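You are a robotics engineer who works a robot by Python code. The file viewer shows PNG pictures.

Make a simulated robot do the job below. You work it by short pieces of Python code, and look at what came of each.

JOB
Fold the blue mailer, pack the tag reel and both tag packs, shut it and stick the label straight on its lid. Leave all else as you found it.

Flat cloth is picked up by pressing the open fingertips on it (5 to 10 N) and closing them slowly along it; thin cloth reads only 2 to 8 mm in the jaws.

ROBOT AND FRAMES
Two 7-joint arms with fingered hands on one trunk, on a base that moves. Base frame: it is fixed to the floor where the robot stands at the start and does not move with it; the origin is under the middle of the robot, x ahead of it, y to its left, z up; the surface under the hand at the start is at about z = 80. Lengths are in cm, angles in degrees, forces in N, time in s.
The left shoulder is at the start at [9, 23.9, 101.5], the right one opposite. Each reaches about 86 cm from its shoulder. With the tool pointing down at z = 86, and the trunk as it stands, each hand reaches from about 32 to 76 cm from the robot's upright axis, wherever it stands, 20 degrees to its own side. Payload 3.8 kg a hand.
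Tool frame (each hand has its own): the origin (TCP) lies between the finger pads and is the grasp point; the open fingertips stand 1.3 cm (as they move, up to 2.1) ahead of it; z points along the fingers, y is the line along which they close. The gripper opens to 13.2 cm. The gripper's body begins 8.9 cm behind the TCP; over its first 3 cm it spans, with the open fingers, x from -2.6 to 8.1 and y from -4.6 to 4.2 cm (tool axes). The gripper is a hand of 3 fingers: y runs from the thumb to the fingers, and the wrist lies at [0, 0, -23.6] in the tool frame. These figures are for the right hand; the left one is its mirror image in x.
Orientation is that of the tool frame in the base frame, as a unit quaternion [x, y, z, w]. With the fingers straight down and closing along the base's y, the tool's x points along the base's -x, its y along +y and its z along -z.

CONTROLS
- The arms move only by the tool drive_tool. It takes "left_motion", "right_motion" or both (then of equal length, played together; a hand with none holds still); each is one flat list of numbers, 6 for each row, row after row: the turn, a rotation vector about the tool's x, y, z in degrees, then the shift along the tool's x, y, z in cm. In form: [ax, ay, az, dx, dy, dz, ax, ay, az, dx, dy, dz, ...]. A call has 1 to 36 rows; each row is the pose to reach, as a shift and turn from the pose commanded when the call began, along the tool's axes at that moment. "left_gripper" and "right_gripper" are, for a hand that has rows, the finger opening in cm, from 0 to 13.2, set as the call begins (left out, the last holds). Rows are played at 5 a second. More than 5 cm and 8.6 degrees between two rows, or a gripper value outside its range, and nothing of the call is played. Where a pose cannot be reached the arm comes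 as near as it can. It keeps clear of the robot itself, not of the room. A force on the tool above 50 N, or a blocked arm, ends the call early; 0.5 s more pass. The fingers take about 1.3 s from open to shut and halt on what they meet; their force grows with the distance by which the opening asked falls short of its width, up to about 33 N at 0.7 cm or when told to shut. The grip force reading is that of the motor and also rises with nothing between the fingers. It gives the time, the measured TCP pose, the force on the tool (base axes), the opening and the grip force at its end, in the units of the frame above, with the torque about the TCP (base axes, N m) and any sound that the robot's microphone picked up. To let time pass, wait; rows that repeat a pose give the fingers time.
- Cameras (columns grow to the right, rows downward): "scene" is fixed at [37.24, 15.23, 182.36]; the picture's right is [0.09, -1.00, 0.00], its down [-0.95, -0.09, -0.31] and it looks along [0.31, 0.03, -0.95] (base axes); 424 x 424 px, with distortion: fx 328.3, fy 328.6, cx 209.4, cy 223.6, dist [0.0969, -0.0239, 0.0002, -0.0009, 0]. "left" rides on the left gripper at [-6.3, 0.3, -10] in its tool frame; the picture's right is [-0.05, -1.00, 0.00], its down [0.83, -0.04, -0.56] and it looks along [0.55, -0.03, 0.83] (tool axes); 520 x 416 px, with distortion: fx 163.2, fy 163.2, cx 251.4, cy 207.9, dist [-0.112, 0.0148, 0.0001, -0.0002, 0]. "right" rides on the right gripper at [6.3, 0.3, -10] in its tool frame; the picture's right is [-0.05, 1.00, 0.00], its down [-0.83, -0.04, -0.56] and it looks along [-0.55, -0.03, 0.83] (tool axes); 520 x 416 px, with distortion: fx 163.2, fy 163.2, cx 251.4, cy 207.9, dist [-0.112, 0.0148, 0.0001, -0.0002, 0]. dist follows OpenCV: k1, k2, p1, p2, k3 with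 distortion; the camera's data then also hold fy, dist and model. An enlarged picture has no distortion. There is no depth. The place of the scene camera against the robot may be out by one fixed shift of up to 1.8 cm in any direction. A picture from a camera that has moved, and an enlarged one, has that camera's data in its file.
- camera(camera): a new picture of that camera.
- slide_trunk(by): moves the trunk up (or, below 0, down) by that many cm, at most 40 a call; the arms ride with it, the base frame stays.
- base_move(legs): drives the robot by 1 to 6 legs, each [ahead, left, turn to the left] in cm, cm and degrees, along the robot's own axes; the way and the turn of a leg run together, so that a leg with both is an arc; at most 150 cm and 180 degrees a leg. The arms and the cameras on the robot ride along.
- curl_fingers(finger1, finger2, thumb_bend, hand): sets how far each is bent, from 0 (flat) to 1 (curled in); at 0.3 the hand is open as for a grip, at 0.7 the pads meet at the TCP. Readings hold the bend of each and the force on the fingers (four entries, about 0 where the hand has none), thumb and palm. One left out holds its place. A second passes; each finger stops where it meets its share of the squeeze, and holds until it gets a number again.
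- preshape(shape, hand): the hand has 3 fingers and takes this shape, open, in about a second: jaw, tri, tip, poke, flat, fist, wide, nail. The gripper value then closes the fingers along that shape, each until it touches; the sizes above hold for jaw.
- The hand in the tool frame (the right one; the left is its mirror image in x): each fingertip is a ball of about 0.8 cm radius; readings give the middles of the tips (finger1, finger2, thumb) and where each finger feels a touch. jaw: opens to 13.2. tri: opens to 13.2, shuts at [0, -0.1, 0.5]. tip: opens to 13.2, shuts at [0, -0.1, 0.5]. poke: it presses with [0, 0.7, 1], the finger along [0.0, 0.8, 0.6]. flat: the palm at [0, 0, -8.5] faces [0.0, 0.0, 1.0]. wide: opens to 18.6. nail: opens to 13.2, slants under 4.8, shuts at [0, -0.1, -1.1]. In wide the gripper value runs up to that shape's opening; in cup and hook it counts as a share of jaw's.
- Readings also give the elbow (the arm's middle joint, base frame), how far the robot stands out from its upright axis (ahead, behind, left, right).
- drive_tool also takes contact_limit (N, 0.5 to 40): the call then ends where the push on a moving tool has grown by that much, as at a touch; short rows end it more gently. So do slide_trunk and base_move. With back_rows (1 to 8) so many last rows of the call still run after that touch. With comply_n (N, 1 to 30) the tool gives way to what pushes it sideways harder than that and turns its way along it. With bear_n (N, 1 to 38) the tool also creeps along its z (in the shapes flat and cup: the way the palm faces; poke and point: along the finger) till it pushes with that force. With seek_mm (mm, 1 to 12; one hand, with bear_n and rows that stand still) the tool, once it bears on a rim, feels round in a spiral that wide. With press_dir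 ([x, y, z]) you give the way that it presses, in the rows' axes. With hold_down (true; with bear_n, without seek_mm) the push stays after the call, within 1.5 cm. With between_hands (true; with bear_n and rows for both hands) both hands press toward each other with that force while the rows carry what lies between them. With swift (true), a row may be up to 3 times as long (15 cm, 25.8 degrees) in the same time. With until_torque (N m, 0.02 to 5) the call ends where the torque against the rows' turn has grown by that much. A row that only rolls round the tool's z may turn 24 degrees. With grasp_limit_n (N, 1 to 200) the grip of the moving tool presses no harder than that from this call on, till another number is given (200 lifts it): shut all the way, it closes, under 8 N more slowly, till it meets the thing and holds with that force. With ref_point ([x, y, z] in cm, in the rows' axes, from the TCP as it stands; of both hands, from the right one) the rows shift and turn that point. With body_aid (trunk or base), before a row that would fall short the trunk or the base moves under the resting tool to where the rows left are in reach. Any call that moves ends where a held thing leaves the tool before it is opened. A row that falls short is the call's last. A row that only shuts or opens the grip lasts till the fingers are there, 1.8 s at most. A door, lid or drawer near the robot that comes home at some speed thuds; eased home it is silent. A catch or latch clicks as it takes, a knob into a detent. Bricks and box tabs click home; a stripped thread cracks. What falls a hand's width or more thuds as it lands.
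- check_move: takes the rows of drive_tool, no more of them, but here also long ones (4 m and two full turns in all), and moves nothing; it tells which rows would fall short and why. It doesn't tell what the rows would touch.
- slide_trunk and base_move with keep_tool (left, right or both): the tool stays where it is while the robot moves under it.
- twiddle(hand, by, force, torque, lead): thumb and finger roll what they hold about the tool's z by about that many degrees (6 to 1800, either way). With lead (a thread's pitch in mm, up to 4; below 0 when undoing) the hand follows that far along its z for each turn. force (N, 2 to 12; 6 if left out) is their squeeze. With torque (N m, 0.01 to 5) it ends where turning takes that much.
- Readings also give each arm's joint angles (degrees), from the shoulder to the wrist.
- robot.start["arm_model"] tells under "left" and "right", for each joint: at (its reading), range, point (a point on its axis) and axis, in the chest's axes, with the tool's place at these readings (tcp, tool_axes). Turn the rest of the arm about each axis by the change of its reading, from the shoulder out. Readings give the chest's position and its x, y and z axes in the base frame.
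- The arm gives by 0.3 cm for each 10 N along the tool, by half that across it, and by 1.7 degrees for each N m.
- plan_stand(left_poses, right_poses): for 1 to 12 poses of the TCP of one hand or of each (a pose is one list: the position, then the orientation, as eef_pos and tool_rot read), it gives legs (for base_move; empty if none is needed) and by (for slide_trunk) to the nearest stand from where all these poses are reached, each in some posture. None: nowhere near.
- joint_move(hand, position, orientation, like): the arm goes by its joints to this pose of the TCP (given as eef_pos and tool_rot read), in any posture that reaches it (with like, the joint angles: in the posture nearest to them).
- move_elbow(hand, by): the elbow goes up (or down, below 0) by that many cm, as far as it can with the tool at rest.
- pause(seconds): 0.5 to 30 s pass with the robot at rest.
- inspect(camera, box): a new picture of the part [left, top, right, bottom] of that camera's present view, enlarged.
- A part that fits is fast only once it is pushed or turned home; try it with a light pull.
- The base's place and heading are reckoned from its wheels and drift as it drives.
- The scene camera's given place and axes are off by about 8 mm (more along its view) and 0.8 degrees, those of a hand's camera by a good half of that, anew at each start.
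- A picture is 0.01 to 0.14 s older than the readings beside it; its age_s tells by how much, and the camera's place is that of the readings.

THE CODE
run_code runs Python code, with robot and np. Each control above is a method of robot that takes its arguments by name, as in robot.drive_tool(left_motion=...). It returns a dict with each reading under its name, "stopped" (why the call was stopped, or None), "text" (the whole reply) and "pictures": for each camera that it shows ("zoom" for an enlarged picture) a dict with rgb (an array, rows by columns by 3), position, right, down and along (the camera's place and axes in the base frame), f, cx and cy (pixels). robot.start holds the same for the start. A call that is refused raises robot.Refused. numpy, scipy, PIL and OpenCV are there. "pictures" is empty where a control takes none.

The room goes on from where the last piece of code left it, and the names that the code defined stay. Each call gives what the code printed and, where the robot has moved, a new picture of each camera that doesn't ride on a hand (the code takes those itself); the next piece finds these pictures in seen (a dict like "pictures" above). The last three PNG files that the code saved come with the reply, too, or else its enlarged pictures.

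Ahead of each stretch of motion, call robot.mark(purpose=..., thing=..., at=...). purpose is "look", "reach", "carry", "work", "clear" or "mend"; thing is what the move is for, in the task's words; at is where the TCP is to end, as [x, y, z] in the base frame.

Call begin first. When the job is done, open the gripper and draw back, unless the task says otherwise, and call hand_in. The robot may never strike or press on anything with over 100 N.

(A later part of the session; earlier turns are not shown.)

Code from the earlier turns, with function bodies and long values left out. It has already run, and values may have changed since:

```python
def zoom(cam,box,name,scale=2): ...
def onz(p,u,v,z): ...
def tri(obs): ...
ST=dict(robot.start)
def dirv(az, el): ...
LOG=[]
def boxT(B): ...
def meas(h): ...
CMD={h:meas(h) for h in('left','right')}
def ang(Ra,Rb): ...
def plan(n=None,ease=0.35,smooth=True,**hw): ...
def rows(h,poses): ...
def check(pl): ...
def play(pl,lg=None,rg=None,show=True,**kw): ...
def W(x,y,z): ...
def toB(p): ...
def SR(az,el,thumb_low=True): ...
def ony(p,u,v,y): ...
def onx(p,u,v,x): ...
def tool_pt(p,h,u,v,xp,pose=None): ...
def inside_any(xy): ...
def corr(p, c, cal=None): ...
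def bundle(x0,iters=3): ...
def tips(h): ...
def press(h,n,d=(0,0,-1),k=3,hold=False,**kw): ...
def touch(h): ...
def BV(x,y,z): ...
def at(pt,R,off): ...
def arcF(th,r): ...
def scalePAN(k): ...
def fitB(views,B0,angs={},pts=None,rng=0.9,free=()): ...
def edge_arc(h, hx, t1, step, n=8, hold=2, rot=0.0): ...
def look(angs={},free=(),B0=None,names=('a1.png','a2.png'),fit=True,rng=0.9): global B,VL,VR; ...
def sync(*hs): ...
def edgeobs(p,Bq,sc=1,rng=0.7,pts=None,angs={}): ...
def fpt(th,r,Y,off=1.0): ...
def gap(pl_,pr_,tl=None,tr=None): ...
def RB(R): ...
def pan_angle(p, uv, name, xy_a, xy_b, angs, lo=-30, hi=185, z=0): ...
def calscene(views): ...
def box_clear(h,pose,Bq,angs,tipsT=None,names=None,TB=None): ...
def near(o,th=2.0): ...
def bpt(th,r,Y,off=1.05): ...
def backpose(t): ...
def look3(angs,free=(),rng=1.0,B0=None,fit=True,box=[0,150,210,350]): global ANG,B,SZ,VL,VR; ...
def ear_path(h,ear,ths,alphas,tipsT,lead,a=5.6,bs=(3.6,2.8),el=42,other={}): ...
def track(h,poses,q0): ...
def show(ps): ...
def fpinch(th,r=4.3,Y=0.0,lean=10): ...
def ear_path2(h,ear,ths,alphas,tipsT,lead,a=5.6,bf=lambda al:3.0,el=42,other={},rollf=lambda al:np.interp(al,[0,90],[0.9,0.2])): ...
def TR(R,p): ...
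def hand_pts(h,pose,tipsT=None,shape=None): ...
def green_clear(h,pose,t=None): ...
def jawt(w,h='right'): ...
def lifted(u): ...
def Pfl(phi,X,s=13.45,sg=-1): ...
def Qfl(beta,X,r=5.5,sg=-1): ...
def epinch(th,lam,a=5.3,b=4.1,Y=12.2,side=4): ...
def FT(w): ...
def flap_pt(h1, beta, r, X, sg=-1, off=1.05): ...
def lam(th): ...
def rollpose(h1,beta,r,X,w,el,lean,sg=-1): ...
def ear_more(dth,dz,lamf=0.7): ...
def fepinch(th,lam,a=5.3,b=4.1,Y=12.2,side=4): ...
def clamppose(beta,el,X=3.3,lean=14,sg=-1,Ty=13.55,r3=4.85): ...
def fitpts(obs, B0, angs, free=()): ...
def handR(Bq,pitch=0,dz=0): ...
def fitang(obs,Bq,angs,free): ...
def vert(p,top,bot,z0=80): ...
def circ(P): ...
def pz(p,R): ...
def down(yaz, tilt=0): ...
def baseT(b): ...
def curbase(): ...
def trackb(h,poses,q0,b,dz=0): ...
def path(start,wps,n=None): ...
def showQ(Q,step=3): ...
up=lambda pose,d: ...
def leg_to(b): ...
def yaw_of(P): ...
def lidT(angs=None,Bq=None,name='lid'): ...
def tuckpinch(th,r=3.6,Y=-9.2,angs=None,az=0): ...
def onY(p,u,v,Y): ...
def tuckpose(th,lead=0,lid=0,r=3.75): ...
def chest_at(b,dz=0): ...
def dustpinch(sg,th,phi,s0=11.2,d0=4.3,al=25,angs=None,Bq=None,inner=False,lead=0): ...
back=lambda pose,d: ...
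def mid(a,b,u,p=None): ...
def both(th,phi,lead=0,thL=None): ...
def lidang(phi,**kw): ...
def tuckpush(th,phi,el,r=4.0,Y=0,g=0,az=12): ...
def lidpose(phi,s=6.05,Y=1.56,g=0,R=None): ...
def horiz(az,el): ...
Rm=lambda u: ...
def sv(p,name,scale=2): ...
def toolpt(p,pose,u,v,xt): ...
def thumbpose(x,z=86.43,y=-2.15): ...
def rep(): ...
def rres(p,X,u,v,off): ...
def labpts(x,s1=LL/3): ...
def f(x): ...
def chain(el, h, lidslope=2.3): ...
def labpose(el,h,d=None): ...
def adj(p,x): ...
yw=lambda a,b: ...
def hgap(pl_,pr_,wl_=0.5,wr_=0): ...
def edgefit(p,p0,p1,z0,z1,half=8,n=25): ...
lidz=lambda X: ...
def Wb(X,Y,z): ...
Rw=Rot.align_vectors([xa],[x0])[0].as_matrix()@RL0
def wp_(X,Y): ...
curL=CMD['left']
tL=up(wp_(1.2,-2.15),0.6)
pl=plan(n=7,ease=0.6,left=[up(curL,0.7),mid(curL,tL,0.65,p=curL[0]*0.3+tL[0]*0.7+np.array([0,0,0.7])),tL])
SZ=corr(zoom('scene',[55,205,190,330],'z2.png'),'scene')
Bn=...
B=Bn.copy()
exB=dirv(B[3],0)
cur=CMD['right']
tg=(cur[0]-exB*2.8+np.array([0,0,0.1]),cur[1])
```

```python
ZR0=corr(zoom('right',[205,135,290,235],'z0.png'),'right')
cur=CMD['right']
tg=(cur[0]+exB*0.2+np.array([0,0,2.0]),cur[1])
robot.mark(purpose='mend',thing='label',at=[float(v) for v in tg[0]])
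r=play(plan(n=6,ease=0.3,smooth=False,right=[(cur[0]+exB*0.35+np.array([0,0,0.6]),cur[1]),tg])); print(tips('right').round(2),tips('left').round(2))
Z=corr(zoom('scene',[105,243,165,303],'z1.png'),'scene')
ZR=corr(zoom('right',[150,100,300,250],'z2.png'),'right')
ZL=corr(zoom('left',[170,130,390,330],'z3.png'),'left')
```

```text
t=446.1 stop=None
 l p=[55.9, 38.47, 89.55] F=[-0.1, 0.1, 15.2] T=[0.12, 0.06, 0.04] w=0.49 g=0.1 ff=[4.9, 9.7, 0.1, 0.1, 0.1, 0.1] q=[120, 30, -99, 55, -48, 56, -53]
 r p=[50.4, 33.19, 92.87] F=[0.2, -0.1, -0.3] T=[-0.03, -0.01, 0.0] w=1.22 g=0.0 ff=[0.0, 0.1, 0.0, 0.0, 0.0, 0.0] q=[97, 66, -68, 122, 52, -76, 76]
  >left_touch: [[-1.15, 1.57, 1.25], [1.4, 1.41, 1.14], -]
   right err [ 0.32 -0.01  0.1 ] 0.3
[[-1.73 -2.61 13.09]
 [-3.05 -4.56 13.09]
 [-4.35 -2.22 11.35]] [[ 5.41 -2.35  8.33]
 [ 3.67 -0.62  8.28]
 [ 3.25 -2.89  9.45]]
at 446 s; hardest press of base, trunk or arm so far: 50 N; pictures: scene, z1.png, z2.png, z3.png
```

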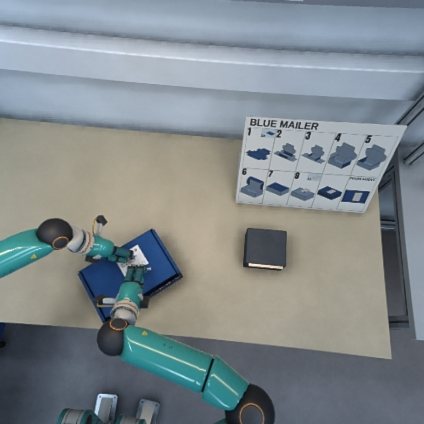

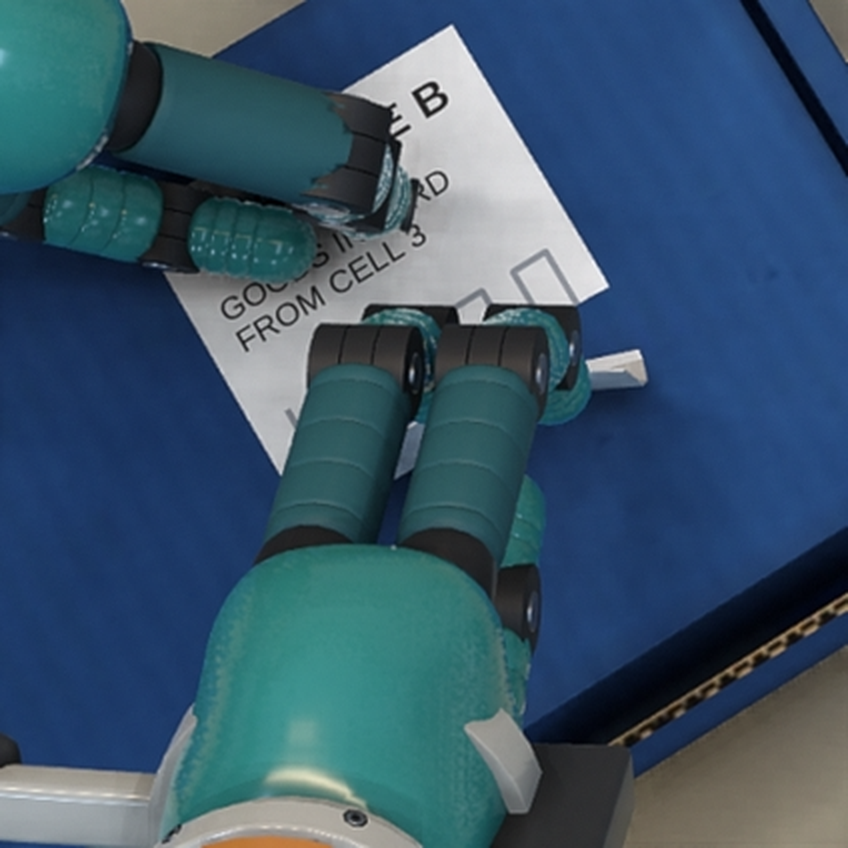

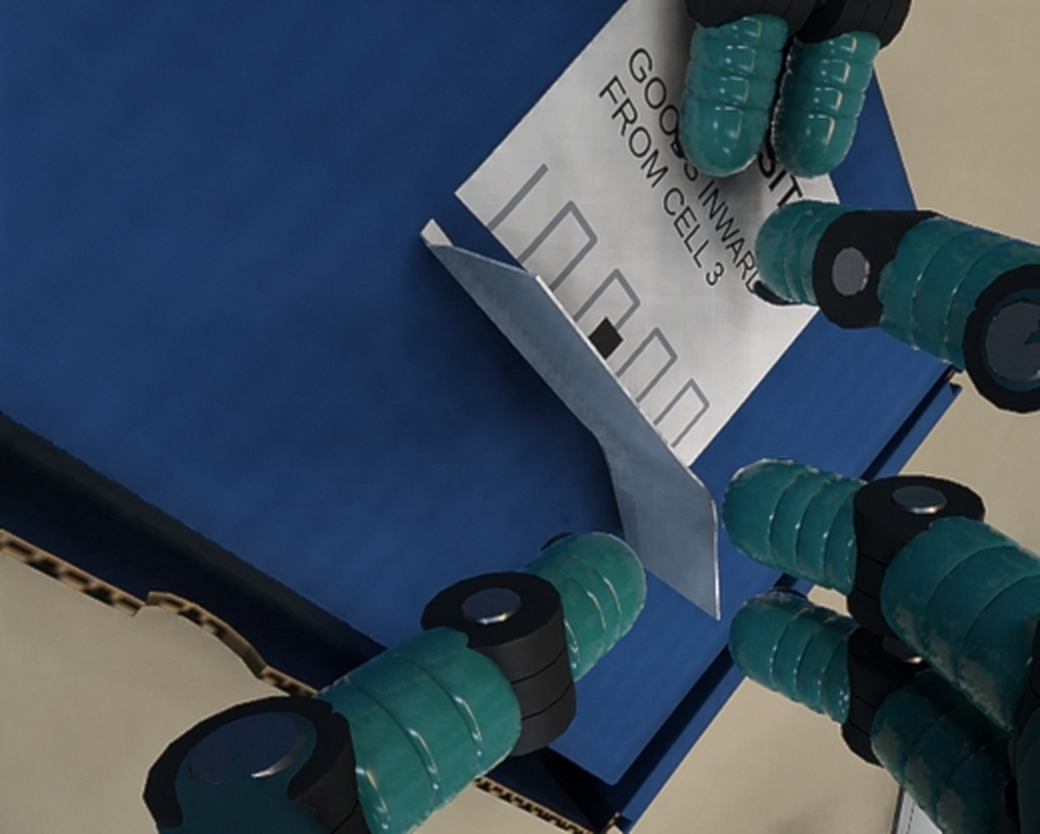

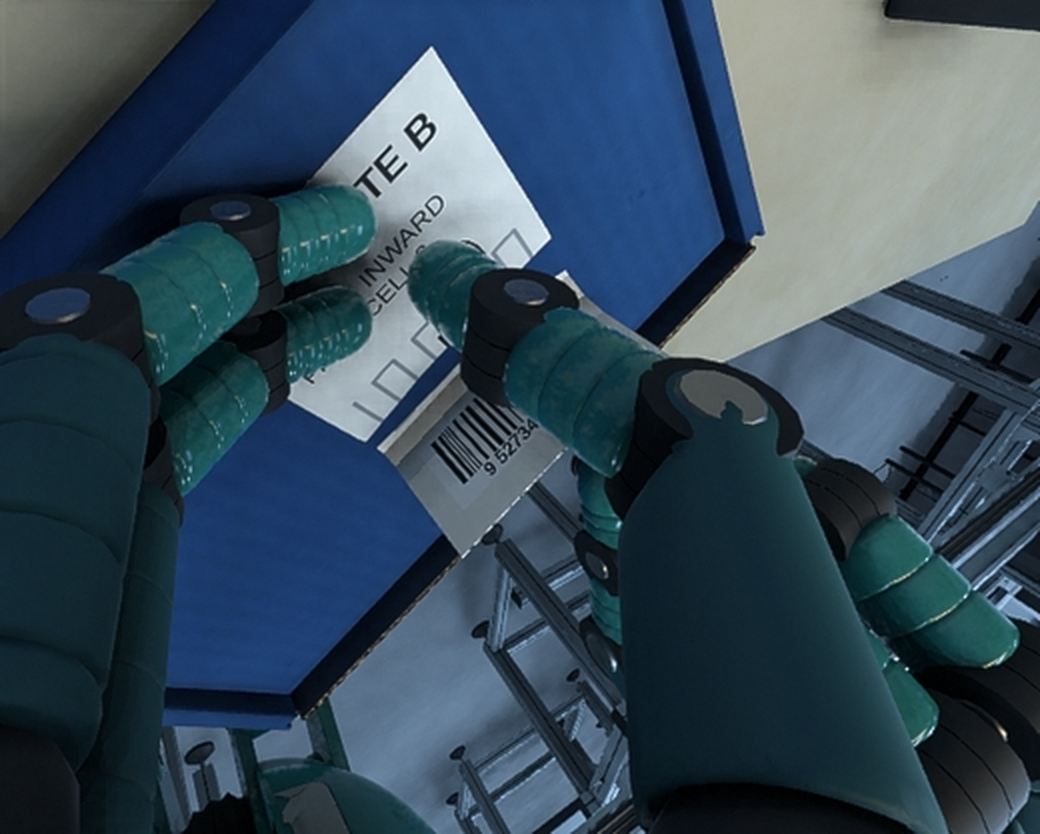

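```python
Za=corr(zoom('right',[195,135,285,225],'z1.png'),'right')
Zb=corr(zoom('scene',[130,258,156,284],'z2.png'),'scene')
Zc=corr(zoom('left',[235,180,325,275],'z3.png'),'left')
```

```text
at 446 s; hardest press of base, trunk or arm so far: 50 N; pictures: z1.png, z2.png, z3.png
```

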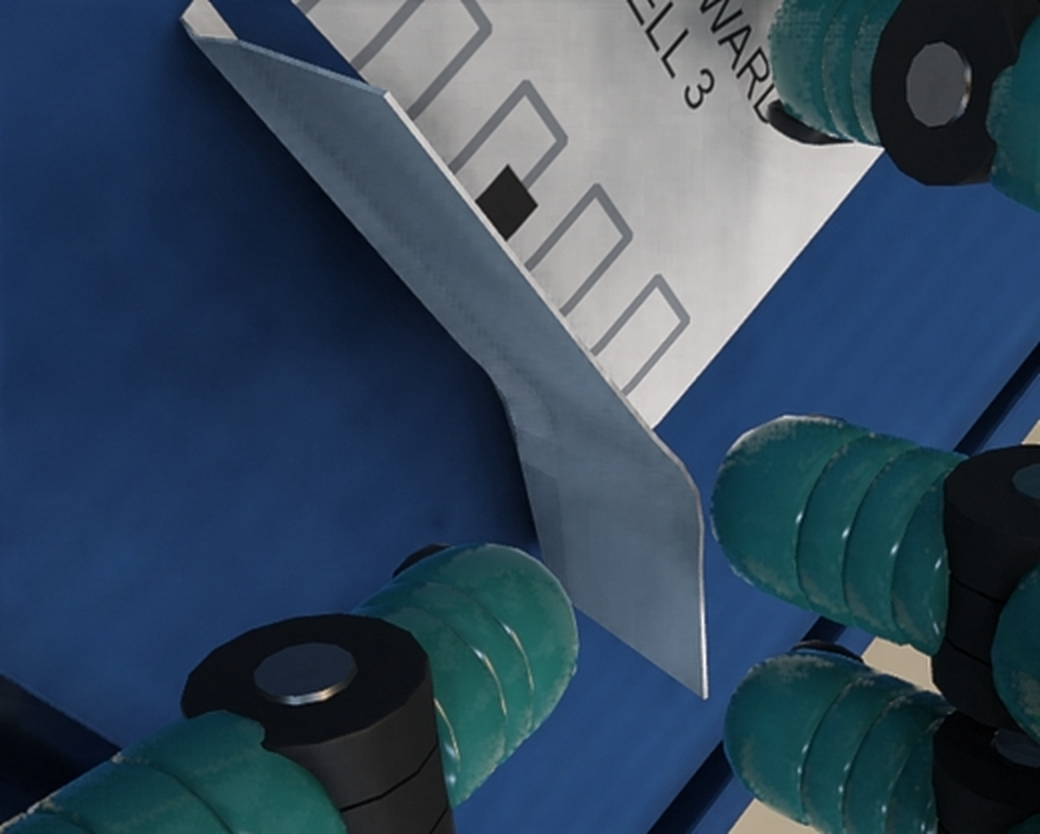

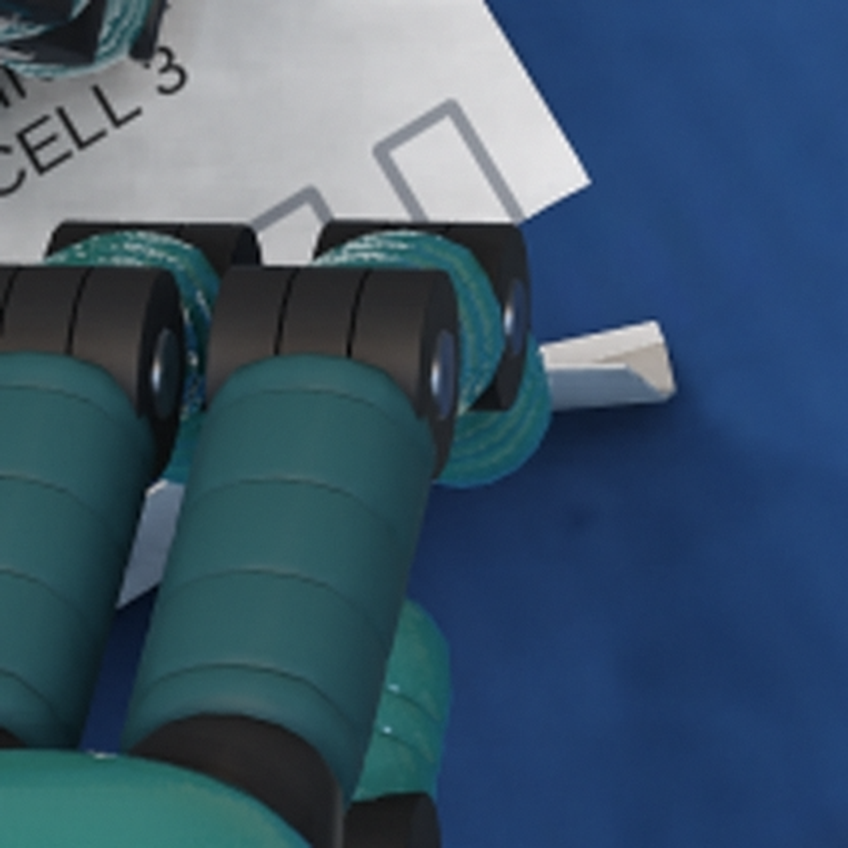

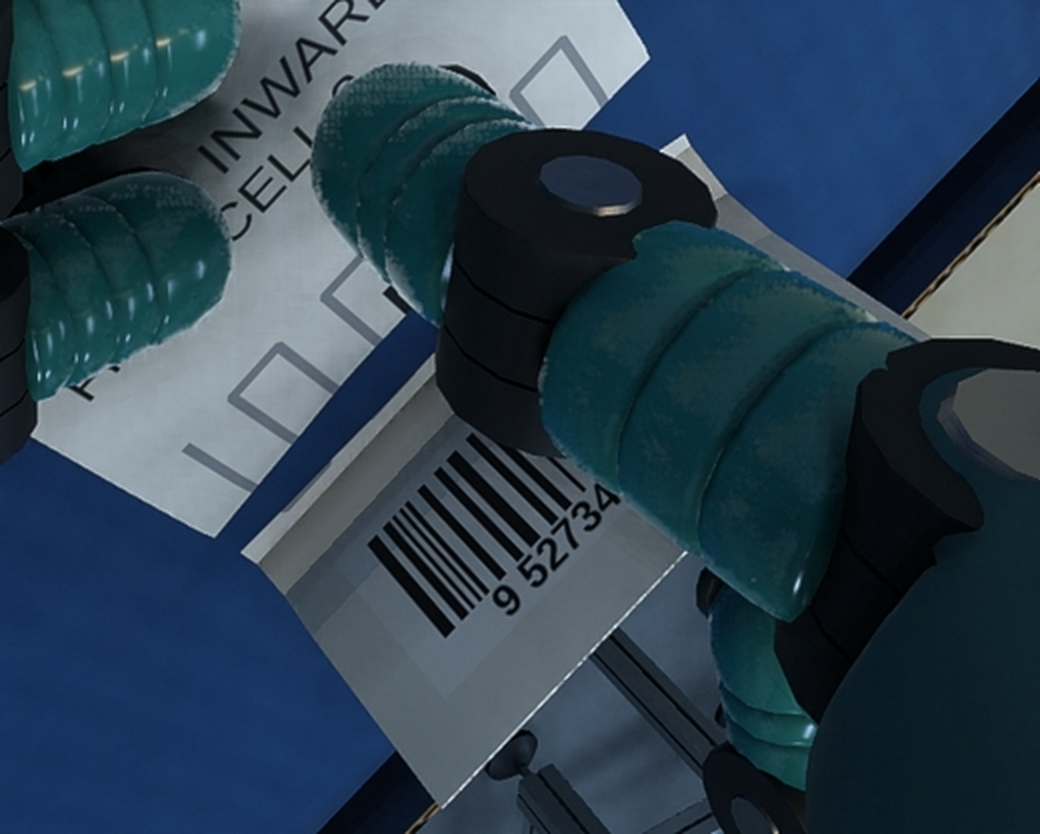

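```python
Sx=corr(zoom('scene',[65,215,200,340],'z1.png'),'scene')
sv(ZR0,'z2.png')
zl=87.6
def bb(p): return toB(p).round(2)
print('flat-left end', bb(onz(ZR,455/2,193/2,87.55)), bb(onz(ZL,367/2,441/2,87.55)))
print('flat-right end', bb(onz(ZR,692/2,466/2,87.55)), bb(onz(ZL,551/2,239/2,87.55)), bb(onz(Z,609/2,287/2,87.55)))
print('far right', bb(onz(ZL,431/2,46/2,87.85)), bb(onz(Z,452/2,24/2,87.85)))
X,e=tri([(ZR,538/2,276/2),(ZL,461/2,557/2)]); print('top-left',bb(X),e)
X,e=tri([(ZR,432/2,219/2),(ZL,379/2,450/2)]); print('bottom-left',bb(X),e)
X,e=tri([(Zb,657/2,322/2),(ZL,567/2,270/2)]); print('bottom-right',bb(X),e)
X,e=tri([(Zb,632/2,367/2),(ZR,718/2,618/2)]); print('top-right',bb(X),e)
for n,uv,z in [('top kink',(706,487),91.2),('bottom kink',(597,440),87.7),('bl',(421,235),87.7)]: print(n,bb(onz(ZR,uv[0]/2,uv[1]/2,z)))
print(bb(ZR['position']),bb(ZL['position']))
```

```text
flat-left end [-0.52  1.42  7.3 ] [-0.7   1.29  7.3 ]
flat-right end [-0.16 -6.3   7.3 ] [-0.54 -6.13  7.3 ] [-0.24 -5.78  7.3 ]
far right [ 6.04 -6.1   7.6 ] [ 6.32 -5.77  7.6 ]
top-left [-1.63  1.36 11.1 ] [0.0359974631511537, 0.03599746315117463]
bottom-left [-1.15  1.38  7.4 ] [0.08720735140186625, 0.08720735140187173]
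bottom-right [-1.73 -5.81  7.5 ] [0.14586407271068125, 0.14586407271068277]
top-right [-2.98 -5.49 11.3 ] [0.0409603563469815, 0.040960356346973946]
top kink [-1.51 -3.47 10.95]
bottom kink [-1.48 -3.66  7.45]
bl [-1.44  1.45  7.45]
[-5.11  6.42 20.96] [11.45 -2.14 17.94]
at 446 s; hardest press of base, trunk or arm so far: 50 N; pictures: z1.png, z2.png
```

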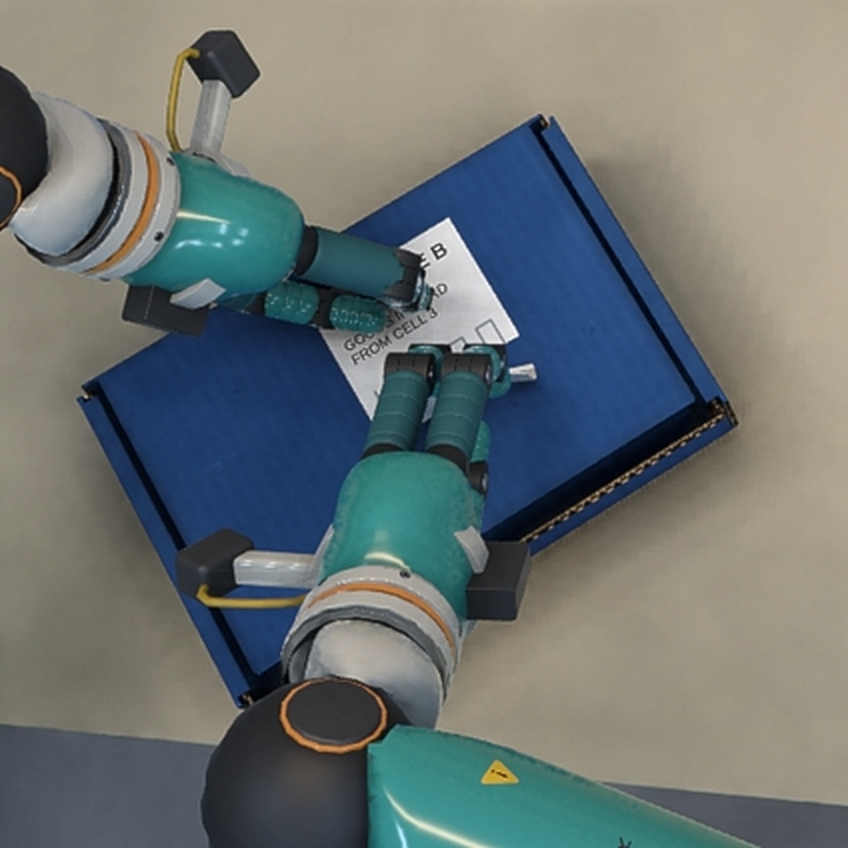

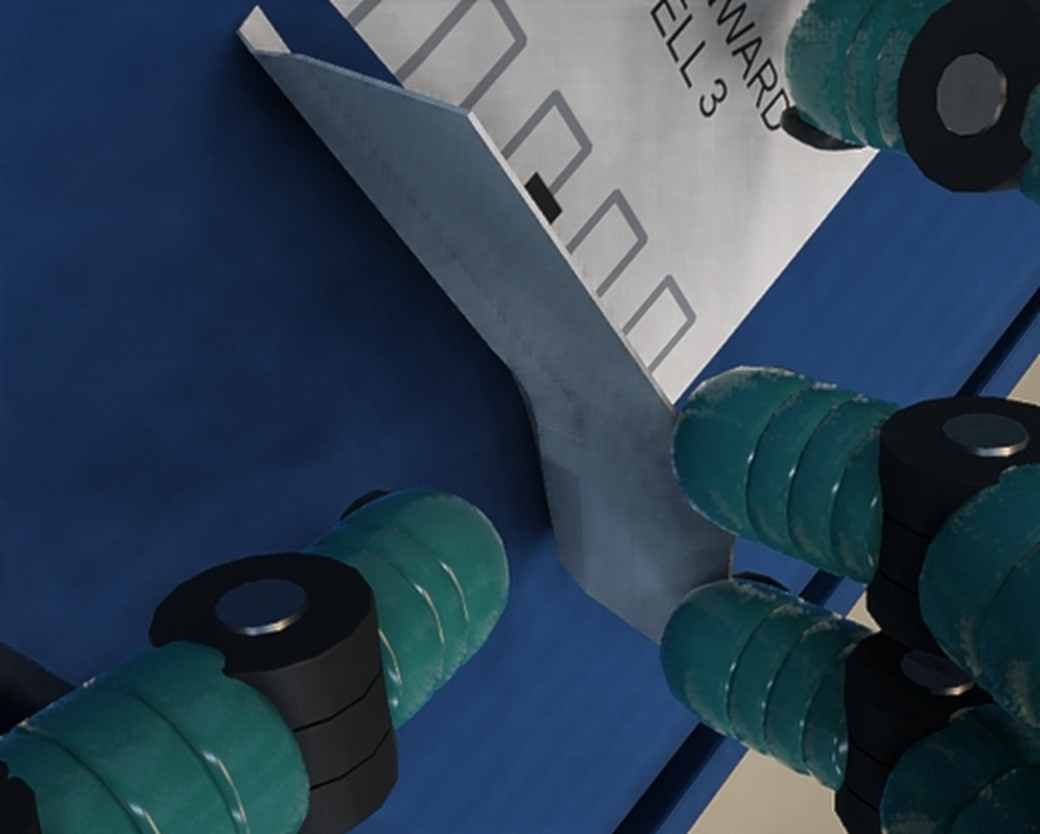

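```python
Bn,_=fitpts([(Sx,80,387,'back',(15.4114,12.048)),(Sx,541,114,'back',(15.4114,-12.048)),(Sx,695,398,'lid',(30.8228,-11.1946))],B,lidang(-2.5,tuck=88))
B=Bn.copy(); B[:2]+=[0.05,-0.15]; TBm=boxT(B); exB=dirv(B[3],0); eyB=dirv(B[3]+90,0)
sync('right'); cur=CMD['right']
Rh=horiz(32,50); THs=np.array(jawt(1.3)[2]); holdR=at(Wb(-2.5,-11.95,7.53+0.95+0.5),Rh,THs)
wr=[(cur[0]-exB*0.9-eyB*0.8+np.array([0,0,1.0]),cur[1]),mid(cur,holdR,0.65,p=cur[0]*0.3+holdR[0]*0.7+np.array([0,0,2.4])-exB*0.6),holdR]
pl=plan(n=10,ease=0.6,right=wr); check(pl)
showQ(trackb('right',pl['right'],ST['right_joint angles'],curbase()),3)
for p,R in pl['right']: print([toB(p+R@np.array(t)).round(1) for t in jawt(1.3)],hgap(meas('left'),(p,R),0.5,1.3))
print(near(box_clear('right',holdR,B,lidang(0,tuck=88),jawt(1.3)),2.5))
zz=[(4.3,0.3),(4.3,-4.2),(0.5,-4.2),(0.5,0.3),(-3.2,0.3),(-3.2,-4.2)]
print([hgap(wp_(*q),holdR,0.5,1.3) for q in zz])
```

```text
ptfit [51.46 37.69 80.25 37.7 ] {} [0.04 0.02 0.04]
check: 10 rows; every row is in reach
right fingertips at the last pose, as now bent (base frame): [[58.0, 28.8, 91.1], [59.3, 26.8, 91.1], [56.7, 26.6, 89.3]]
0 [ 97  68 -67 122  53 -76  75] 0.0 [ 24.   4. 112.]
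3 [ 95  73 -67 119  58 -64  60] 0.02 [ 21.   1. 113.]
6 [ 94  75 -67 107  71 -52  34] 0.03 [ 20.   1. 113.]
9 [ 91  73 -67  98  80 -46  15] 0.02 [ 21.   1. 111.]
[array([-2.3, -3.1, 14. ]), array([-3.7, -5.1, 14. ]), array([-5. , -2.8, 12.1])] 2.8
[array([-2.8, -3.8, 14.2]), array([-4.1, -5.8, 14.2]), array([-5.4, -3.5, 12.3])] 3.3
[array([-2.9, -4.6, 14.2]), array([-4. , -6.7, 14.2]), array([-5.5, -4.5, 12.3])] 3.5
[array([-2.5, -5.7, 14.2]), array([-3.5, -7.9, 14.1]), array([-5.2, -5.7, 12.3])] 3.5
[array([-1.8, -6.9, 14.1]), array([-2.7, -9.1, 14.1]), array([-4.5, -7.1, 12.2])] 3.6
[array([-1.2, -8.1, 14. ]), array([ -1.9, -10.4,  14. ]), array([-3.9, -8.5, 12.1])] 4.0
[array([-0.8, -9.1, 13.7]), array([ -1.4, -11.4,  13.7]), array([-3.4, -9.7, 11.8])] 4.5
[array([-0.5, -9.9, 12.7]), array([ -0.9, -12.3,  12.7]), array([ -3. , -10.7,  10.8])] 5.1
[array([ -0.2, -10.6,  11.6]), array([ -0.5, -12.9,  11.6]), array([ -2.7, -11.4,   9.7])] 5.7
[array([  0. , -11. ,  10.9]), array([ -0.2, -13.4,  10.9]), array([ -2.5, -11.9,   9. ])] 6.1
{'front': (1.9, 32), 'lid': (0.5, 24), 'tuck': (1.8, 30), 'feR': (0.9, 24), 'outR': (0.5, 24), 'rollR': (0.3, 24), 'inR': (0.5, 24), 'dustR': (0.6, 24)}
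[7.7, 3.5, 2.7, 4.7, 2.4, 1.2]
at 446 s; hardest press of base, trunk or arm so far: 50 N; pictures: scene
```

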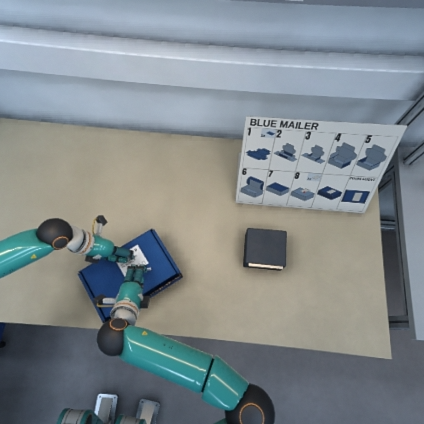

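```python
robot.mark(purpose='mend',thing='blue mailer',at=[float(v) for v in holdR[0]-np.array([0,0,0.5])])
r=play(pl); print(tips('right').round(2))
r=press('right',10,k=4,hold=True); print(tips('right').round(2))
Sx=corr(zoom('scene',[65,215,200,340],'z1.png'),'scene')
Z=corr(zoom('scene',[110,250,160,300],'z2.png'),'scene')
ZR=corr(zoom('right',[130,0,400,270],'z3.png'),'right')
```

```text
t=448.6 stop=None
 l p=[55.91, 38.49, 89.5] F=[-0.1, 2.0, 14.3] T=[0.16, 0.06, 0.03] w=0.56 g=0.0 ff=[4.7, 9.1, 0.0, 0.0, 0.0, 0.1] q=[120, 30, -99, 55, -48, 56, -53]
 r p=[57.55, 26.83, 90.69] F=[-0.6, 0.1, 0.6] T=[0.02, 0.02, 0.01] w=1.22 g=0.0 ff=[0.0, 0.0, 0.0, 0.0, 0.0, 0.0] q=[92, 73, -68, 98, 81, -46, 14]
  >left_touch: [[-1.08, 1.5, 1.29], [1.38, 1.59, 1.12], -]
   right err [-0.08 -0.22  0.16] 0.4
[[ -0.28 -11.14  10.89]
 [ -0.51 -13.48  10.91]
 [ -2.77 -12.07   9.17]]
t=449.9 stop=None
 l p=[55.95, 38.56, 89.45] F=[0.0, -0.2, 15.8] T=[0.15, 0.04, 0.04] w=0.56 g=0.1 ff=[6.2, 9.5, 0.0, 0.0, 0.1, 0.1] q=[120, 30, -99, 55, -48, 56, -53]
 r p=[57.35, 26.92, 89.7] F=[-1.1, -2.3, 6.9] T=[-0.04, 0.06, 0.02] w=1.34 g=0.0 ff=[0.0, 0.0, 0.1, 0.0, 6.7, 0.0] q=[91, 73, -68, 98, 80, -45, 15]
  >left_touch: [[-1.11, 1.49, 1.19], [1.46, 1.59, 1.03], -]
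  >right_touch: [-, -, [0.15, -1.52, 1.13]]
[[ -0.38 -10.96   9.91]
 [ -0.62 -13.29   9.92]
 [ -2.61 -11.93   8.52]]
at 450 s; hardest press of base, trunk or arm so far: 50 N; pictures: scene, z1.png, z2.png, z3.png
```

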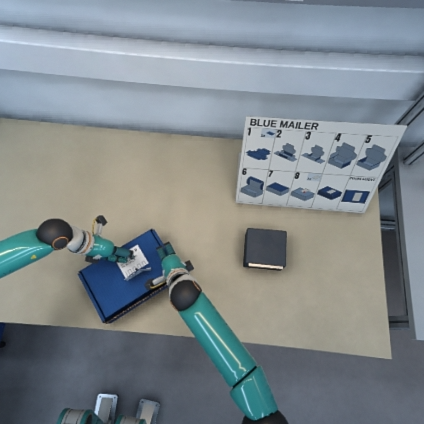

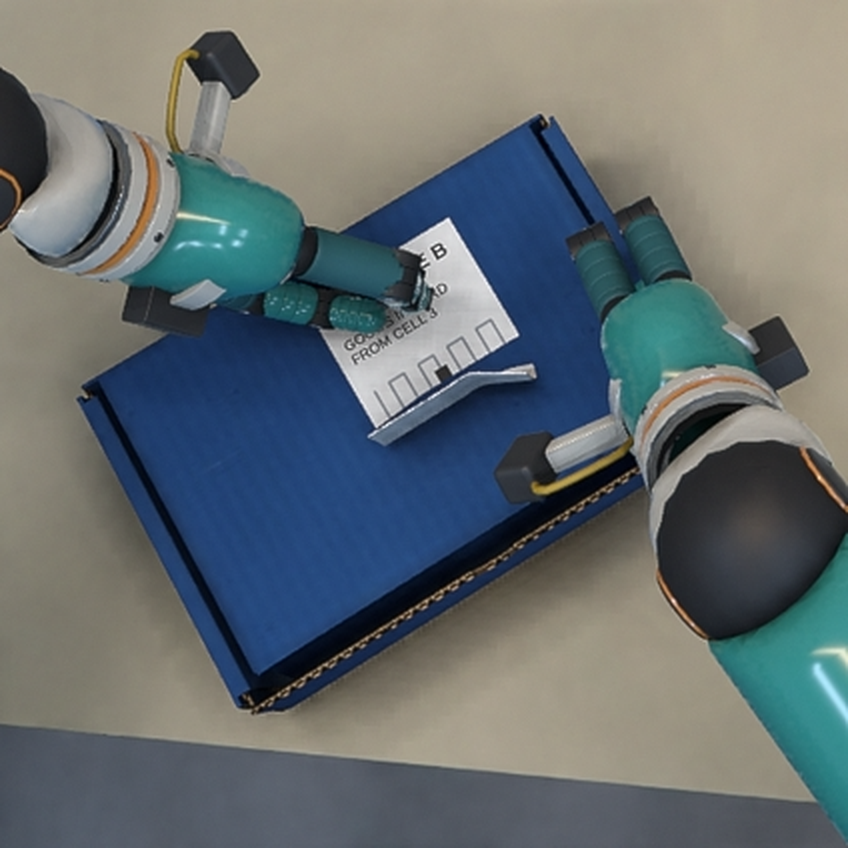

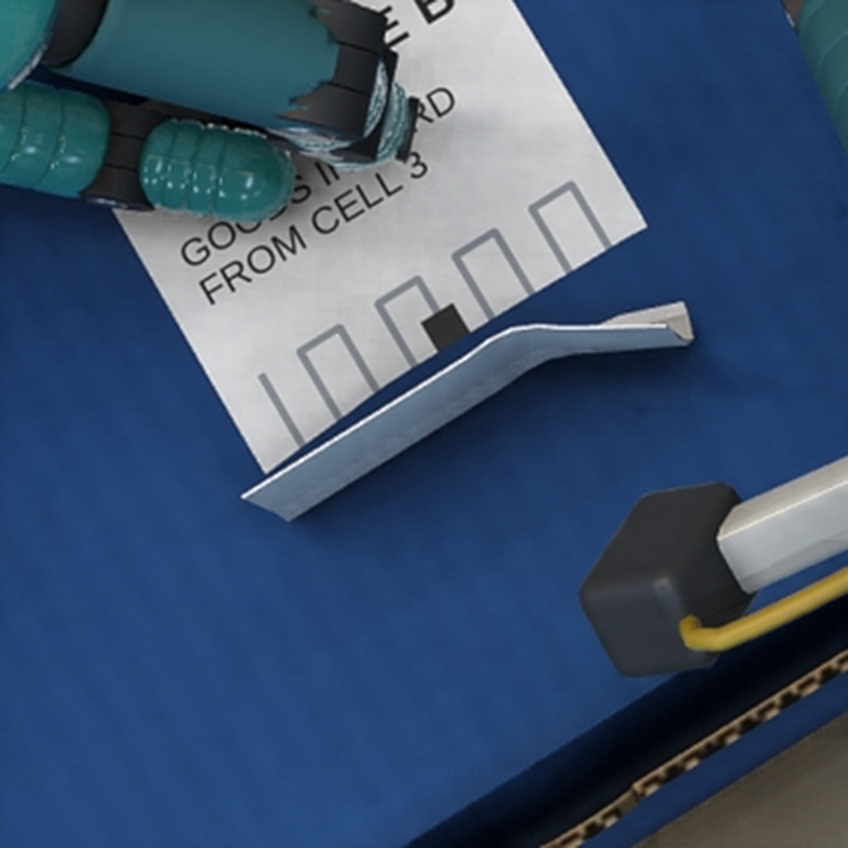

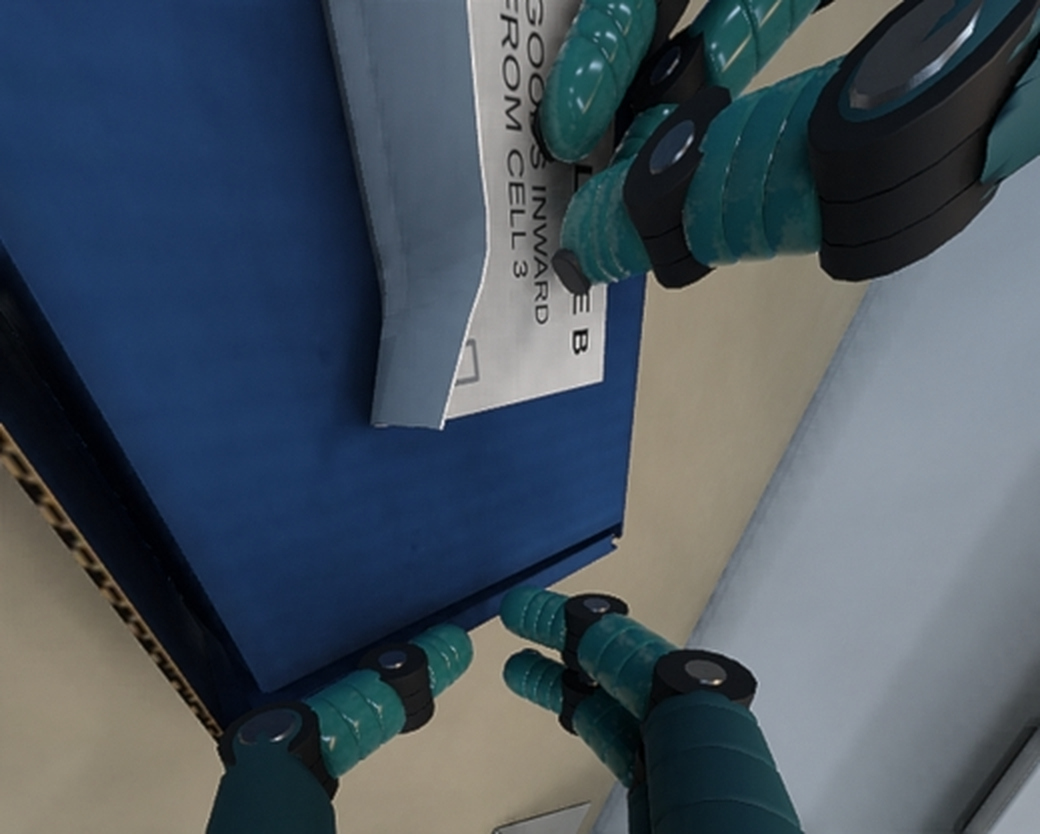

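```python
nf=onz(Z,243/2,168/2,88.5); print('near tip by scene',toB(nf).round(2),'by robot',tips('left')[1].round(2))
e0=toB(onz(Z,243/2,497/2,91.4)); e1=toB(onz(Z,517/2,327/2,91.4)); e2=toB(onz(Z,667/2,324/2,91.45)); print(e0,e1,e2)
offL=tips('left')[1]-toB(nf); offL[2]=0; print(offL)
sync('left'); m=CMD['left']; CMD['left']=(m[0]-np.array([0,0,0.8]),m[1]); curL=CMD['left']
NT=np.array([1.2,1.02,0.48])
def ntp(X,Y,z): return at(Wb(X,Y,z),Rw,NT)
Xe=(e0[0]*0.35+e1[0]*0.65)+offL[0]; Ye=-1.7+offL[1]; print(Xe,Ye)
hv=ntp(Xe-0.45,Ye,12.7)
pl=plan(n=9,ease=0.6,left=[up(curL,2.6),(curL[0]*0.75+hv[0]*0.25+np.array([0,0,3.9]),Rw),up(hv,0.15),hv]); check(pl)
for p,R in pl['left']: print([toB(p+R@np.array(t)).round(1) for t in jawt(0.5,'left')],hgap((p,R),meas('right'),0.5,1.3))
```

```text
near tip by scene [ 4.13 -0.49  8.25] by robot [ 3.75 -0.55  8.18]
[-1.58  1.77 11.15] [-1.55 -3.34 11.15] [-2.86 -5.44 11.2 ]
[-0.37 -0.07  0.  ]
-1.9349084426044634 -1.7659697373784027
check: 9 rows; every row is in reach
left fingertips at the last pose, as now bent (base frame): [[53.1, 34.6, 92.8], [50.7, 34.7, 92.7], [51.7, 32.7, 93.9]]
[array([ 5.6, -2.2,  8.2]), array([ 3.8, -0.6,  8.1]), array([ 3.3, -2.8,  9.3])] 6.2
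[array([ 5.6, -2.2,  9.3]), array([ 3.8, -0.6,  9.1]), array([ 3.3, -2.8, 10.4])] 6.2
[array([ 5.5, -2.2, 10.5]), array([ 3.7, -0.6, 10.4]), array([ 3.3, -2.8, 11.6])] 6.4
[array([ 4.8, -2.3, 12.1]), array([ 3. , -0.7, 12. ]), array([ 2.6, -2.9, 13.2])] 6.4
[array([ 3.8, -2.5, 12.7]), array([ 2. , -0.9, 12.6]), array([ 1.6, -3.1, 13.8])] 6.0
[array([ 2.1, -2.8, 12.8]), array([ 0.3, -1.2, 12.7]), array([-0.1, -3.4, 13.9])] 4.4
[array([ 0.4, -3.1, 12.9]), array([-1.4, -1.5, 12.8]), array([-1.8, -3.8, 14. ])] 2.8
[array([-0.4, -3.3, 12.9]), array([-2.2, -1.7, 12.8]), array([-2.6, -3.9, 14. ])] 2.0
[array([-0.5, -3.3, 12.7]), array([-2.3, -1.7, 12.6]), array([-2.8, -3.9, 13.8])] 1.8
at 450 s; hardest press of base, trunk or arm so far: 50 N; pictures: scene
```

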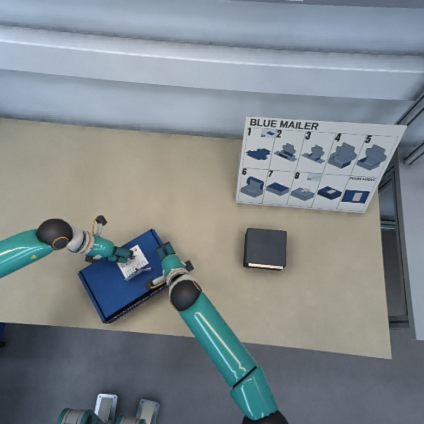

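```python
robot.mark(purpose='mend',thing='label',at=[float(v) for v in hv[0]-np.array([0,0,0.9])])
r=play(pl); print(tips('left').round(2),tips('right').round(2))
Z=corr(zoom('scene',[110,250,160,300],'z2.png'),'scene')
ZR=corr(zoom('right',[180,0,340,160],'z3.png'),'right')
ZL=corr(zoom('left',[170,130,350,300],'z1.png'),'left')
```

```text
t=452.9 stop=None
 l p=[51.99, 33.98, 93.73] F=[0.1, 0.9, -0.1] T=[0.01, 0.02, 0.02] w=0.53 g=0.1 ff=[0.0, 0.1, 0.1, 0.0, 0.0, 0.0] q=[126, 29, -98, 62, -49, 55, -42]
 r p=[57.66, 27.1, 90.12] F=[1.5, 0.4, 8.8] T=[0.0, 0.01, -0.01] w=1.37 g=0.1 ff=[0.0, 0.1, 0.0, 0.1, 9.2, 0.0] q=[91, 73, -68, 98, 80, -45, 15]
  >right_touch: [-, -, [0.24, -1.88, 1.38]]
   left err [ 0.17  0.04 -0.17] 0.2
[[-0.4  -3.38 12.45]
 [-2.18 -1.75 12.47]
 [-2.6  -4.02 13.63]] [[ -0.03 -11.    10.34]
 [ -0.26 -13.34  10.35]
 [ -2.42 -11.93   8.52]]
at 453 s; hardest press of base, trunk or arm so far: 50 N; pictures: scene, z2.png, z3.png, z1.png
```

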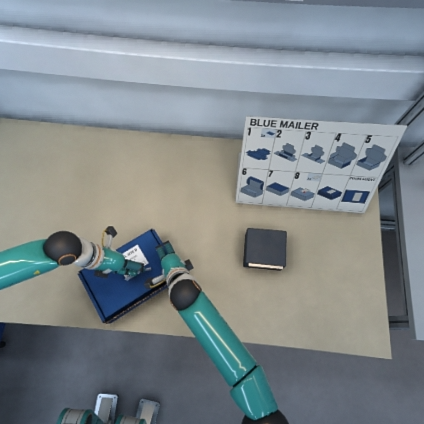

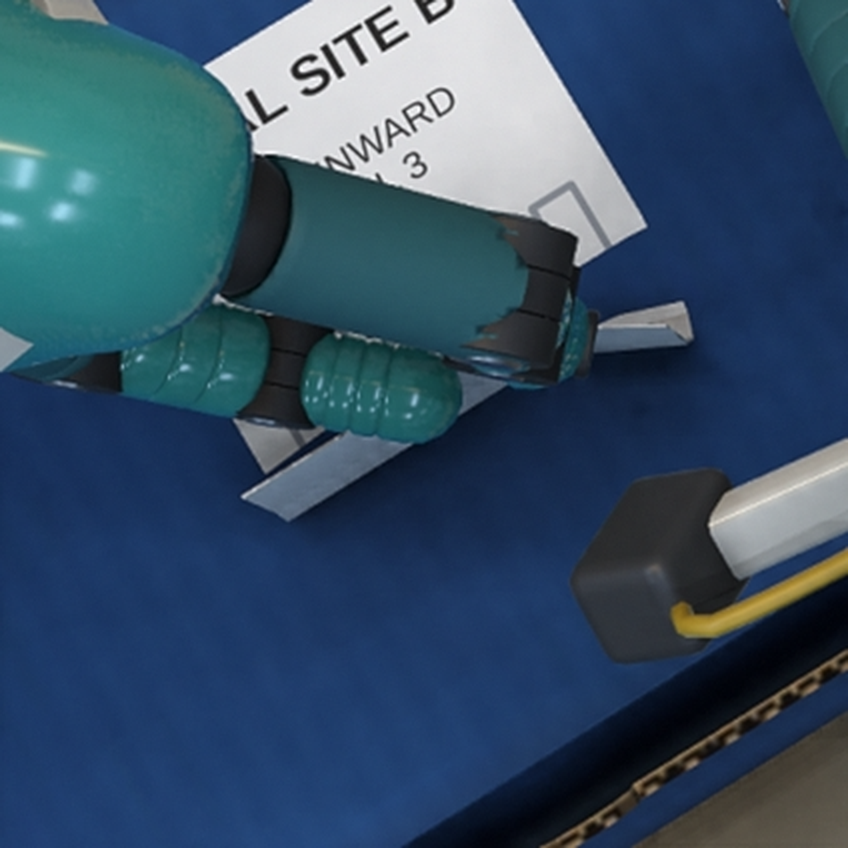

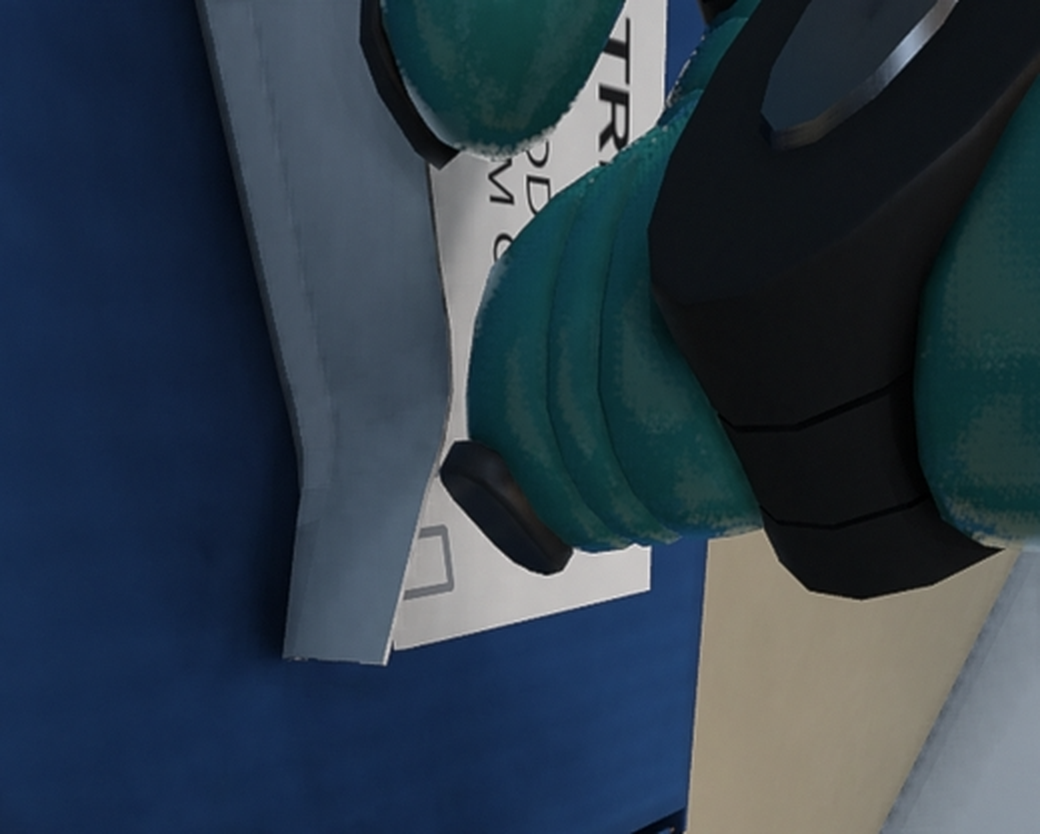

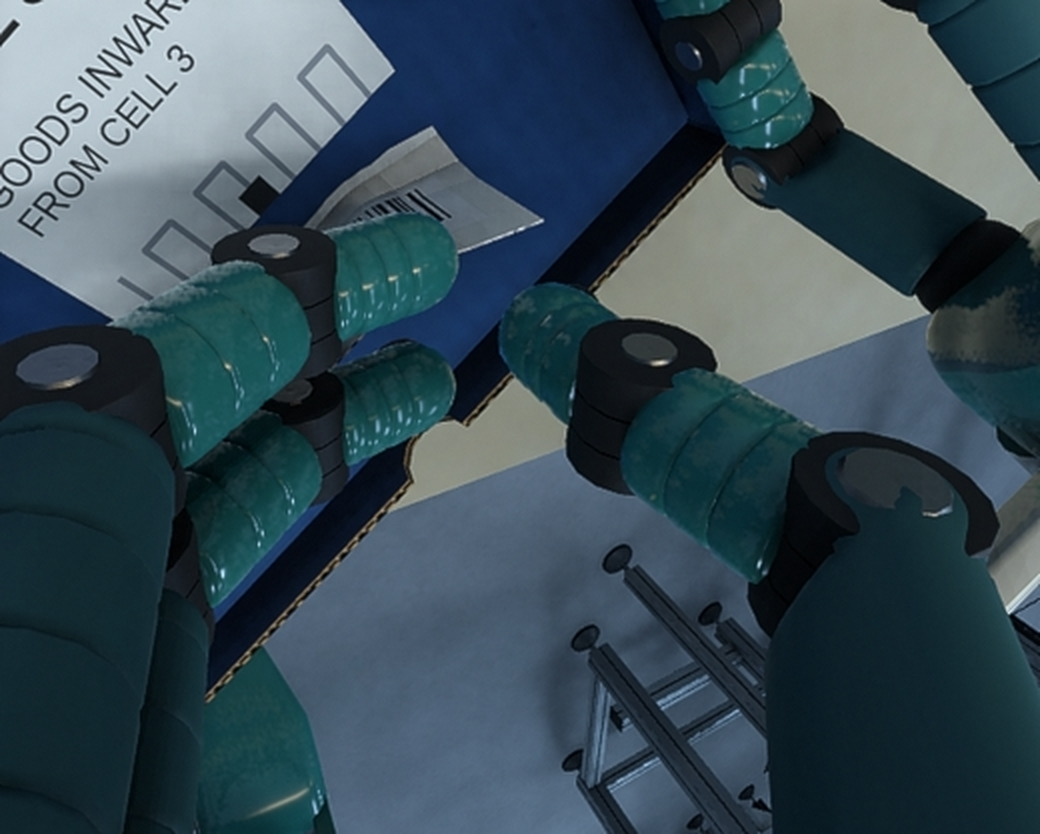

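```python
sync('left'); cur=CMD['left']
a=(cur[0]-exB*0.15+np.array([0,0,-0.68]),cur[1])
r=play(plan(n=4,ease=0.5,left=[a])); print(tips('left').round(2))
ff=ST['left_finger forces']; print(ff)
ZR=corr(zoom('right',[180,0,340,160],'z3.png'),'right')
Z=corr(zoom('scene',[110,250,160,300],'z2.png'),'scene')
```

```text
t=454.2 stop=None
 l p=[51.6, 33.82, 93.03] F=[0.3, -1.0, -0.1] T=[-0.03, -0.01, -0.02] w=0.53 g=0.1 ff=[0.0, 0.0, 0.1, 0.0, 0.1, 0.0] q=[126, 28, -99, 63, -50, 54, -42]
 r p=[57.68, 27.03, 90.08] F=[0.0, 0.2, 9.5] T=[0.0, 0.01, 0.01] w=1.42 g=0.1 ff=[0.1, 0.0, 0.1, 0.0, 9.3, 0.0] q=[91, 73, -68, 98, 80, -45, 15]
  >right_touch: [-, -, [0.09, -1.66, 1.29]]
   left err [-0.27 -0.07 -0.02] 0.1
[[-0.81 -3.27 11.75]
 [-2.59 -1.64 11.77]
 [-3.01 -3.91 12.93]]
[0.0, 0.0, 0.1, 0.0, 0.1, 0.0]
at 454 s; hardest press of base, trunk or arm so far: 50 N; pictures: scene, z3.png, z2.png
```

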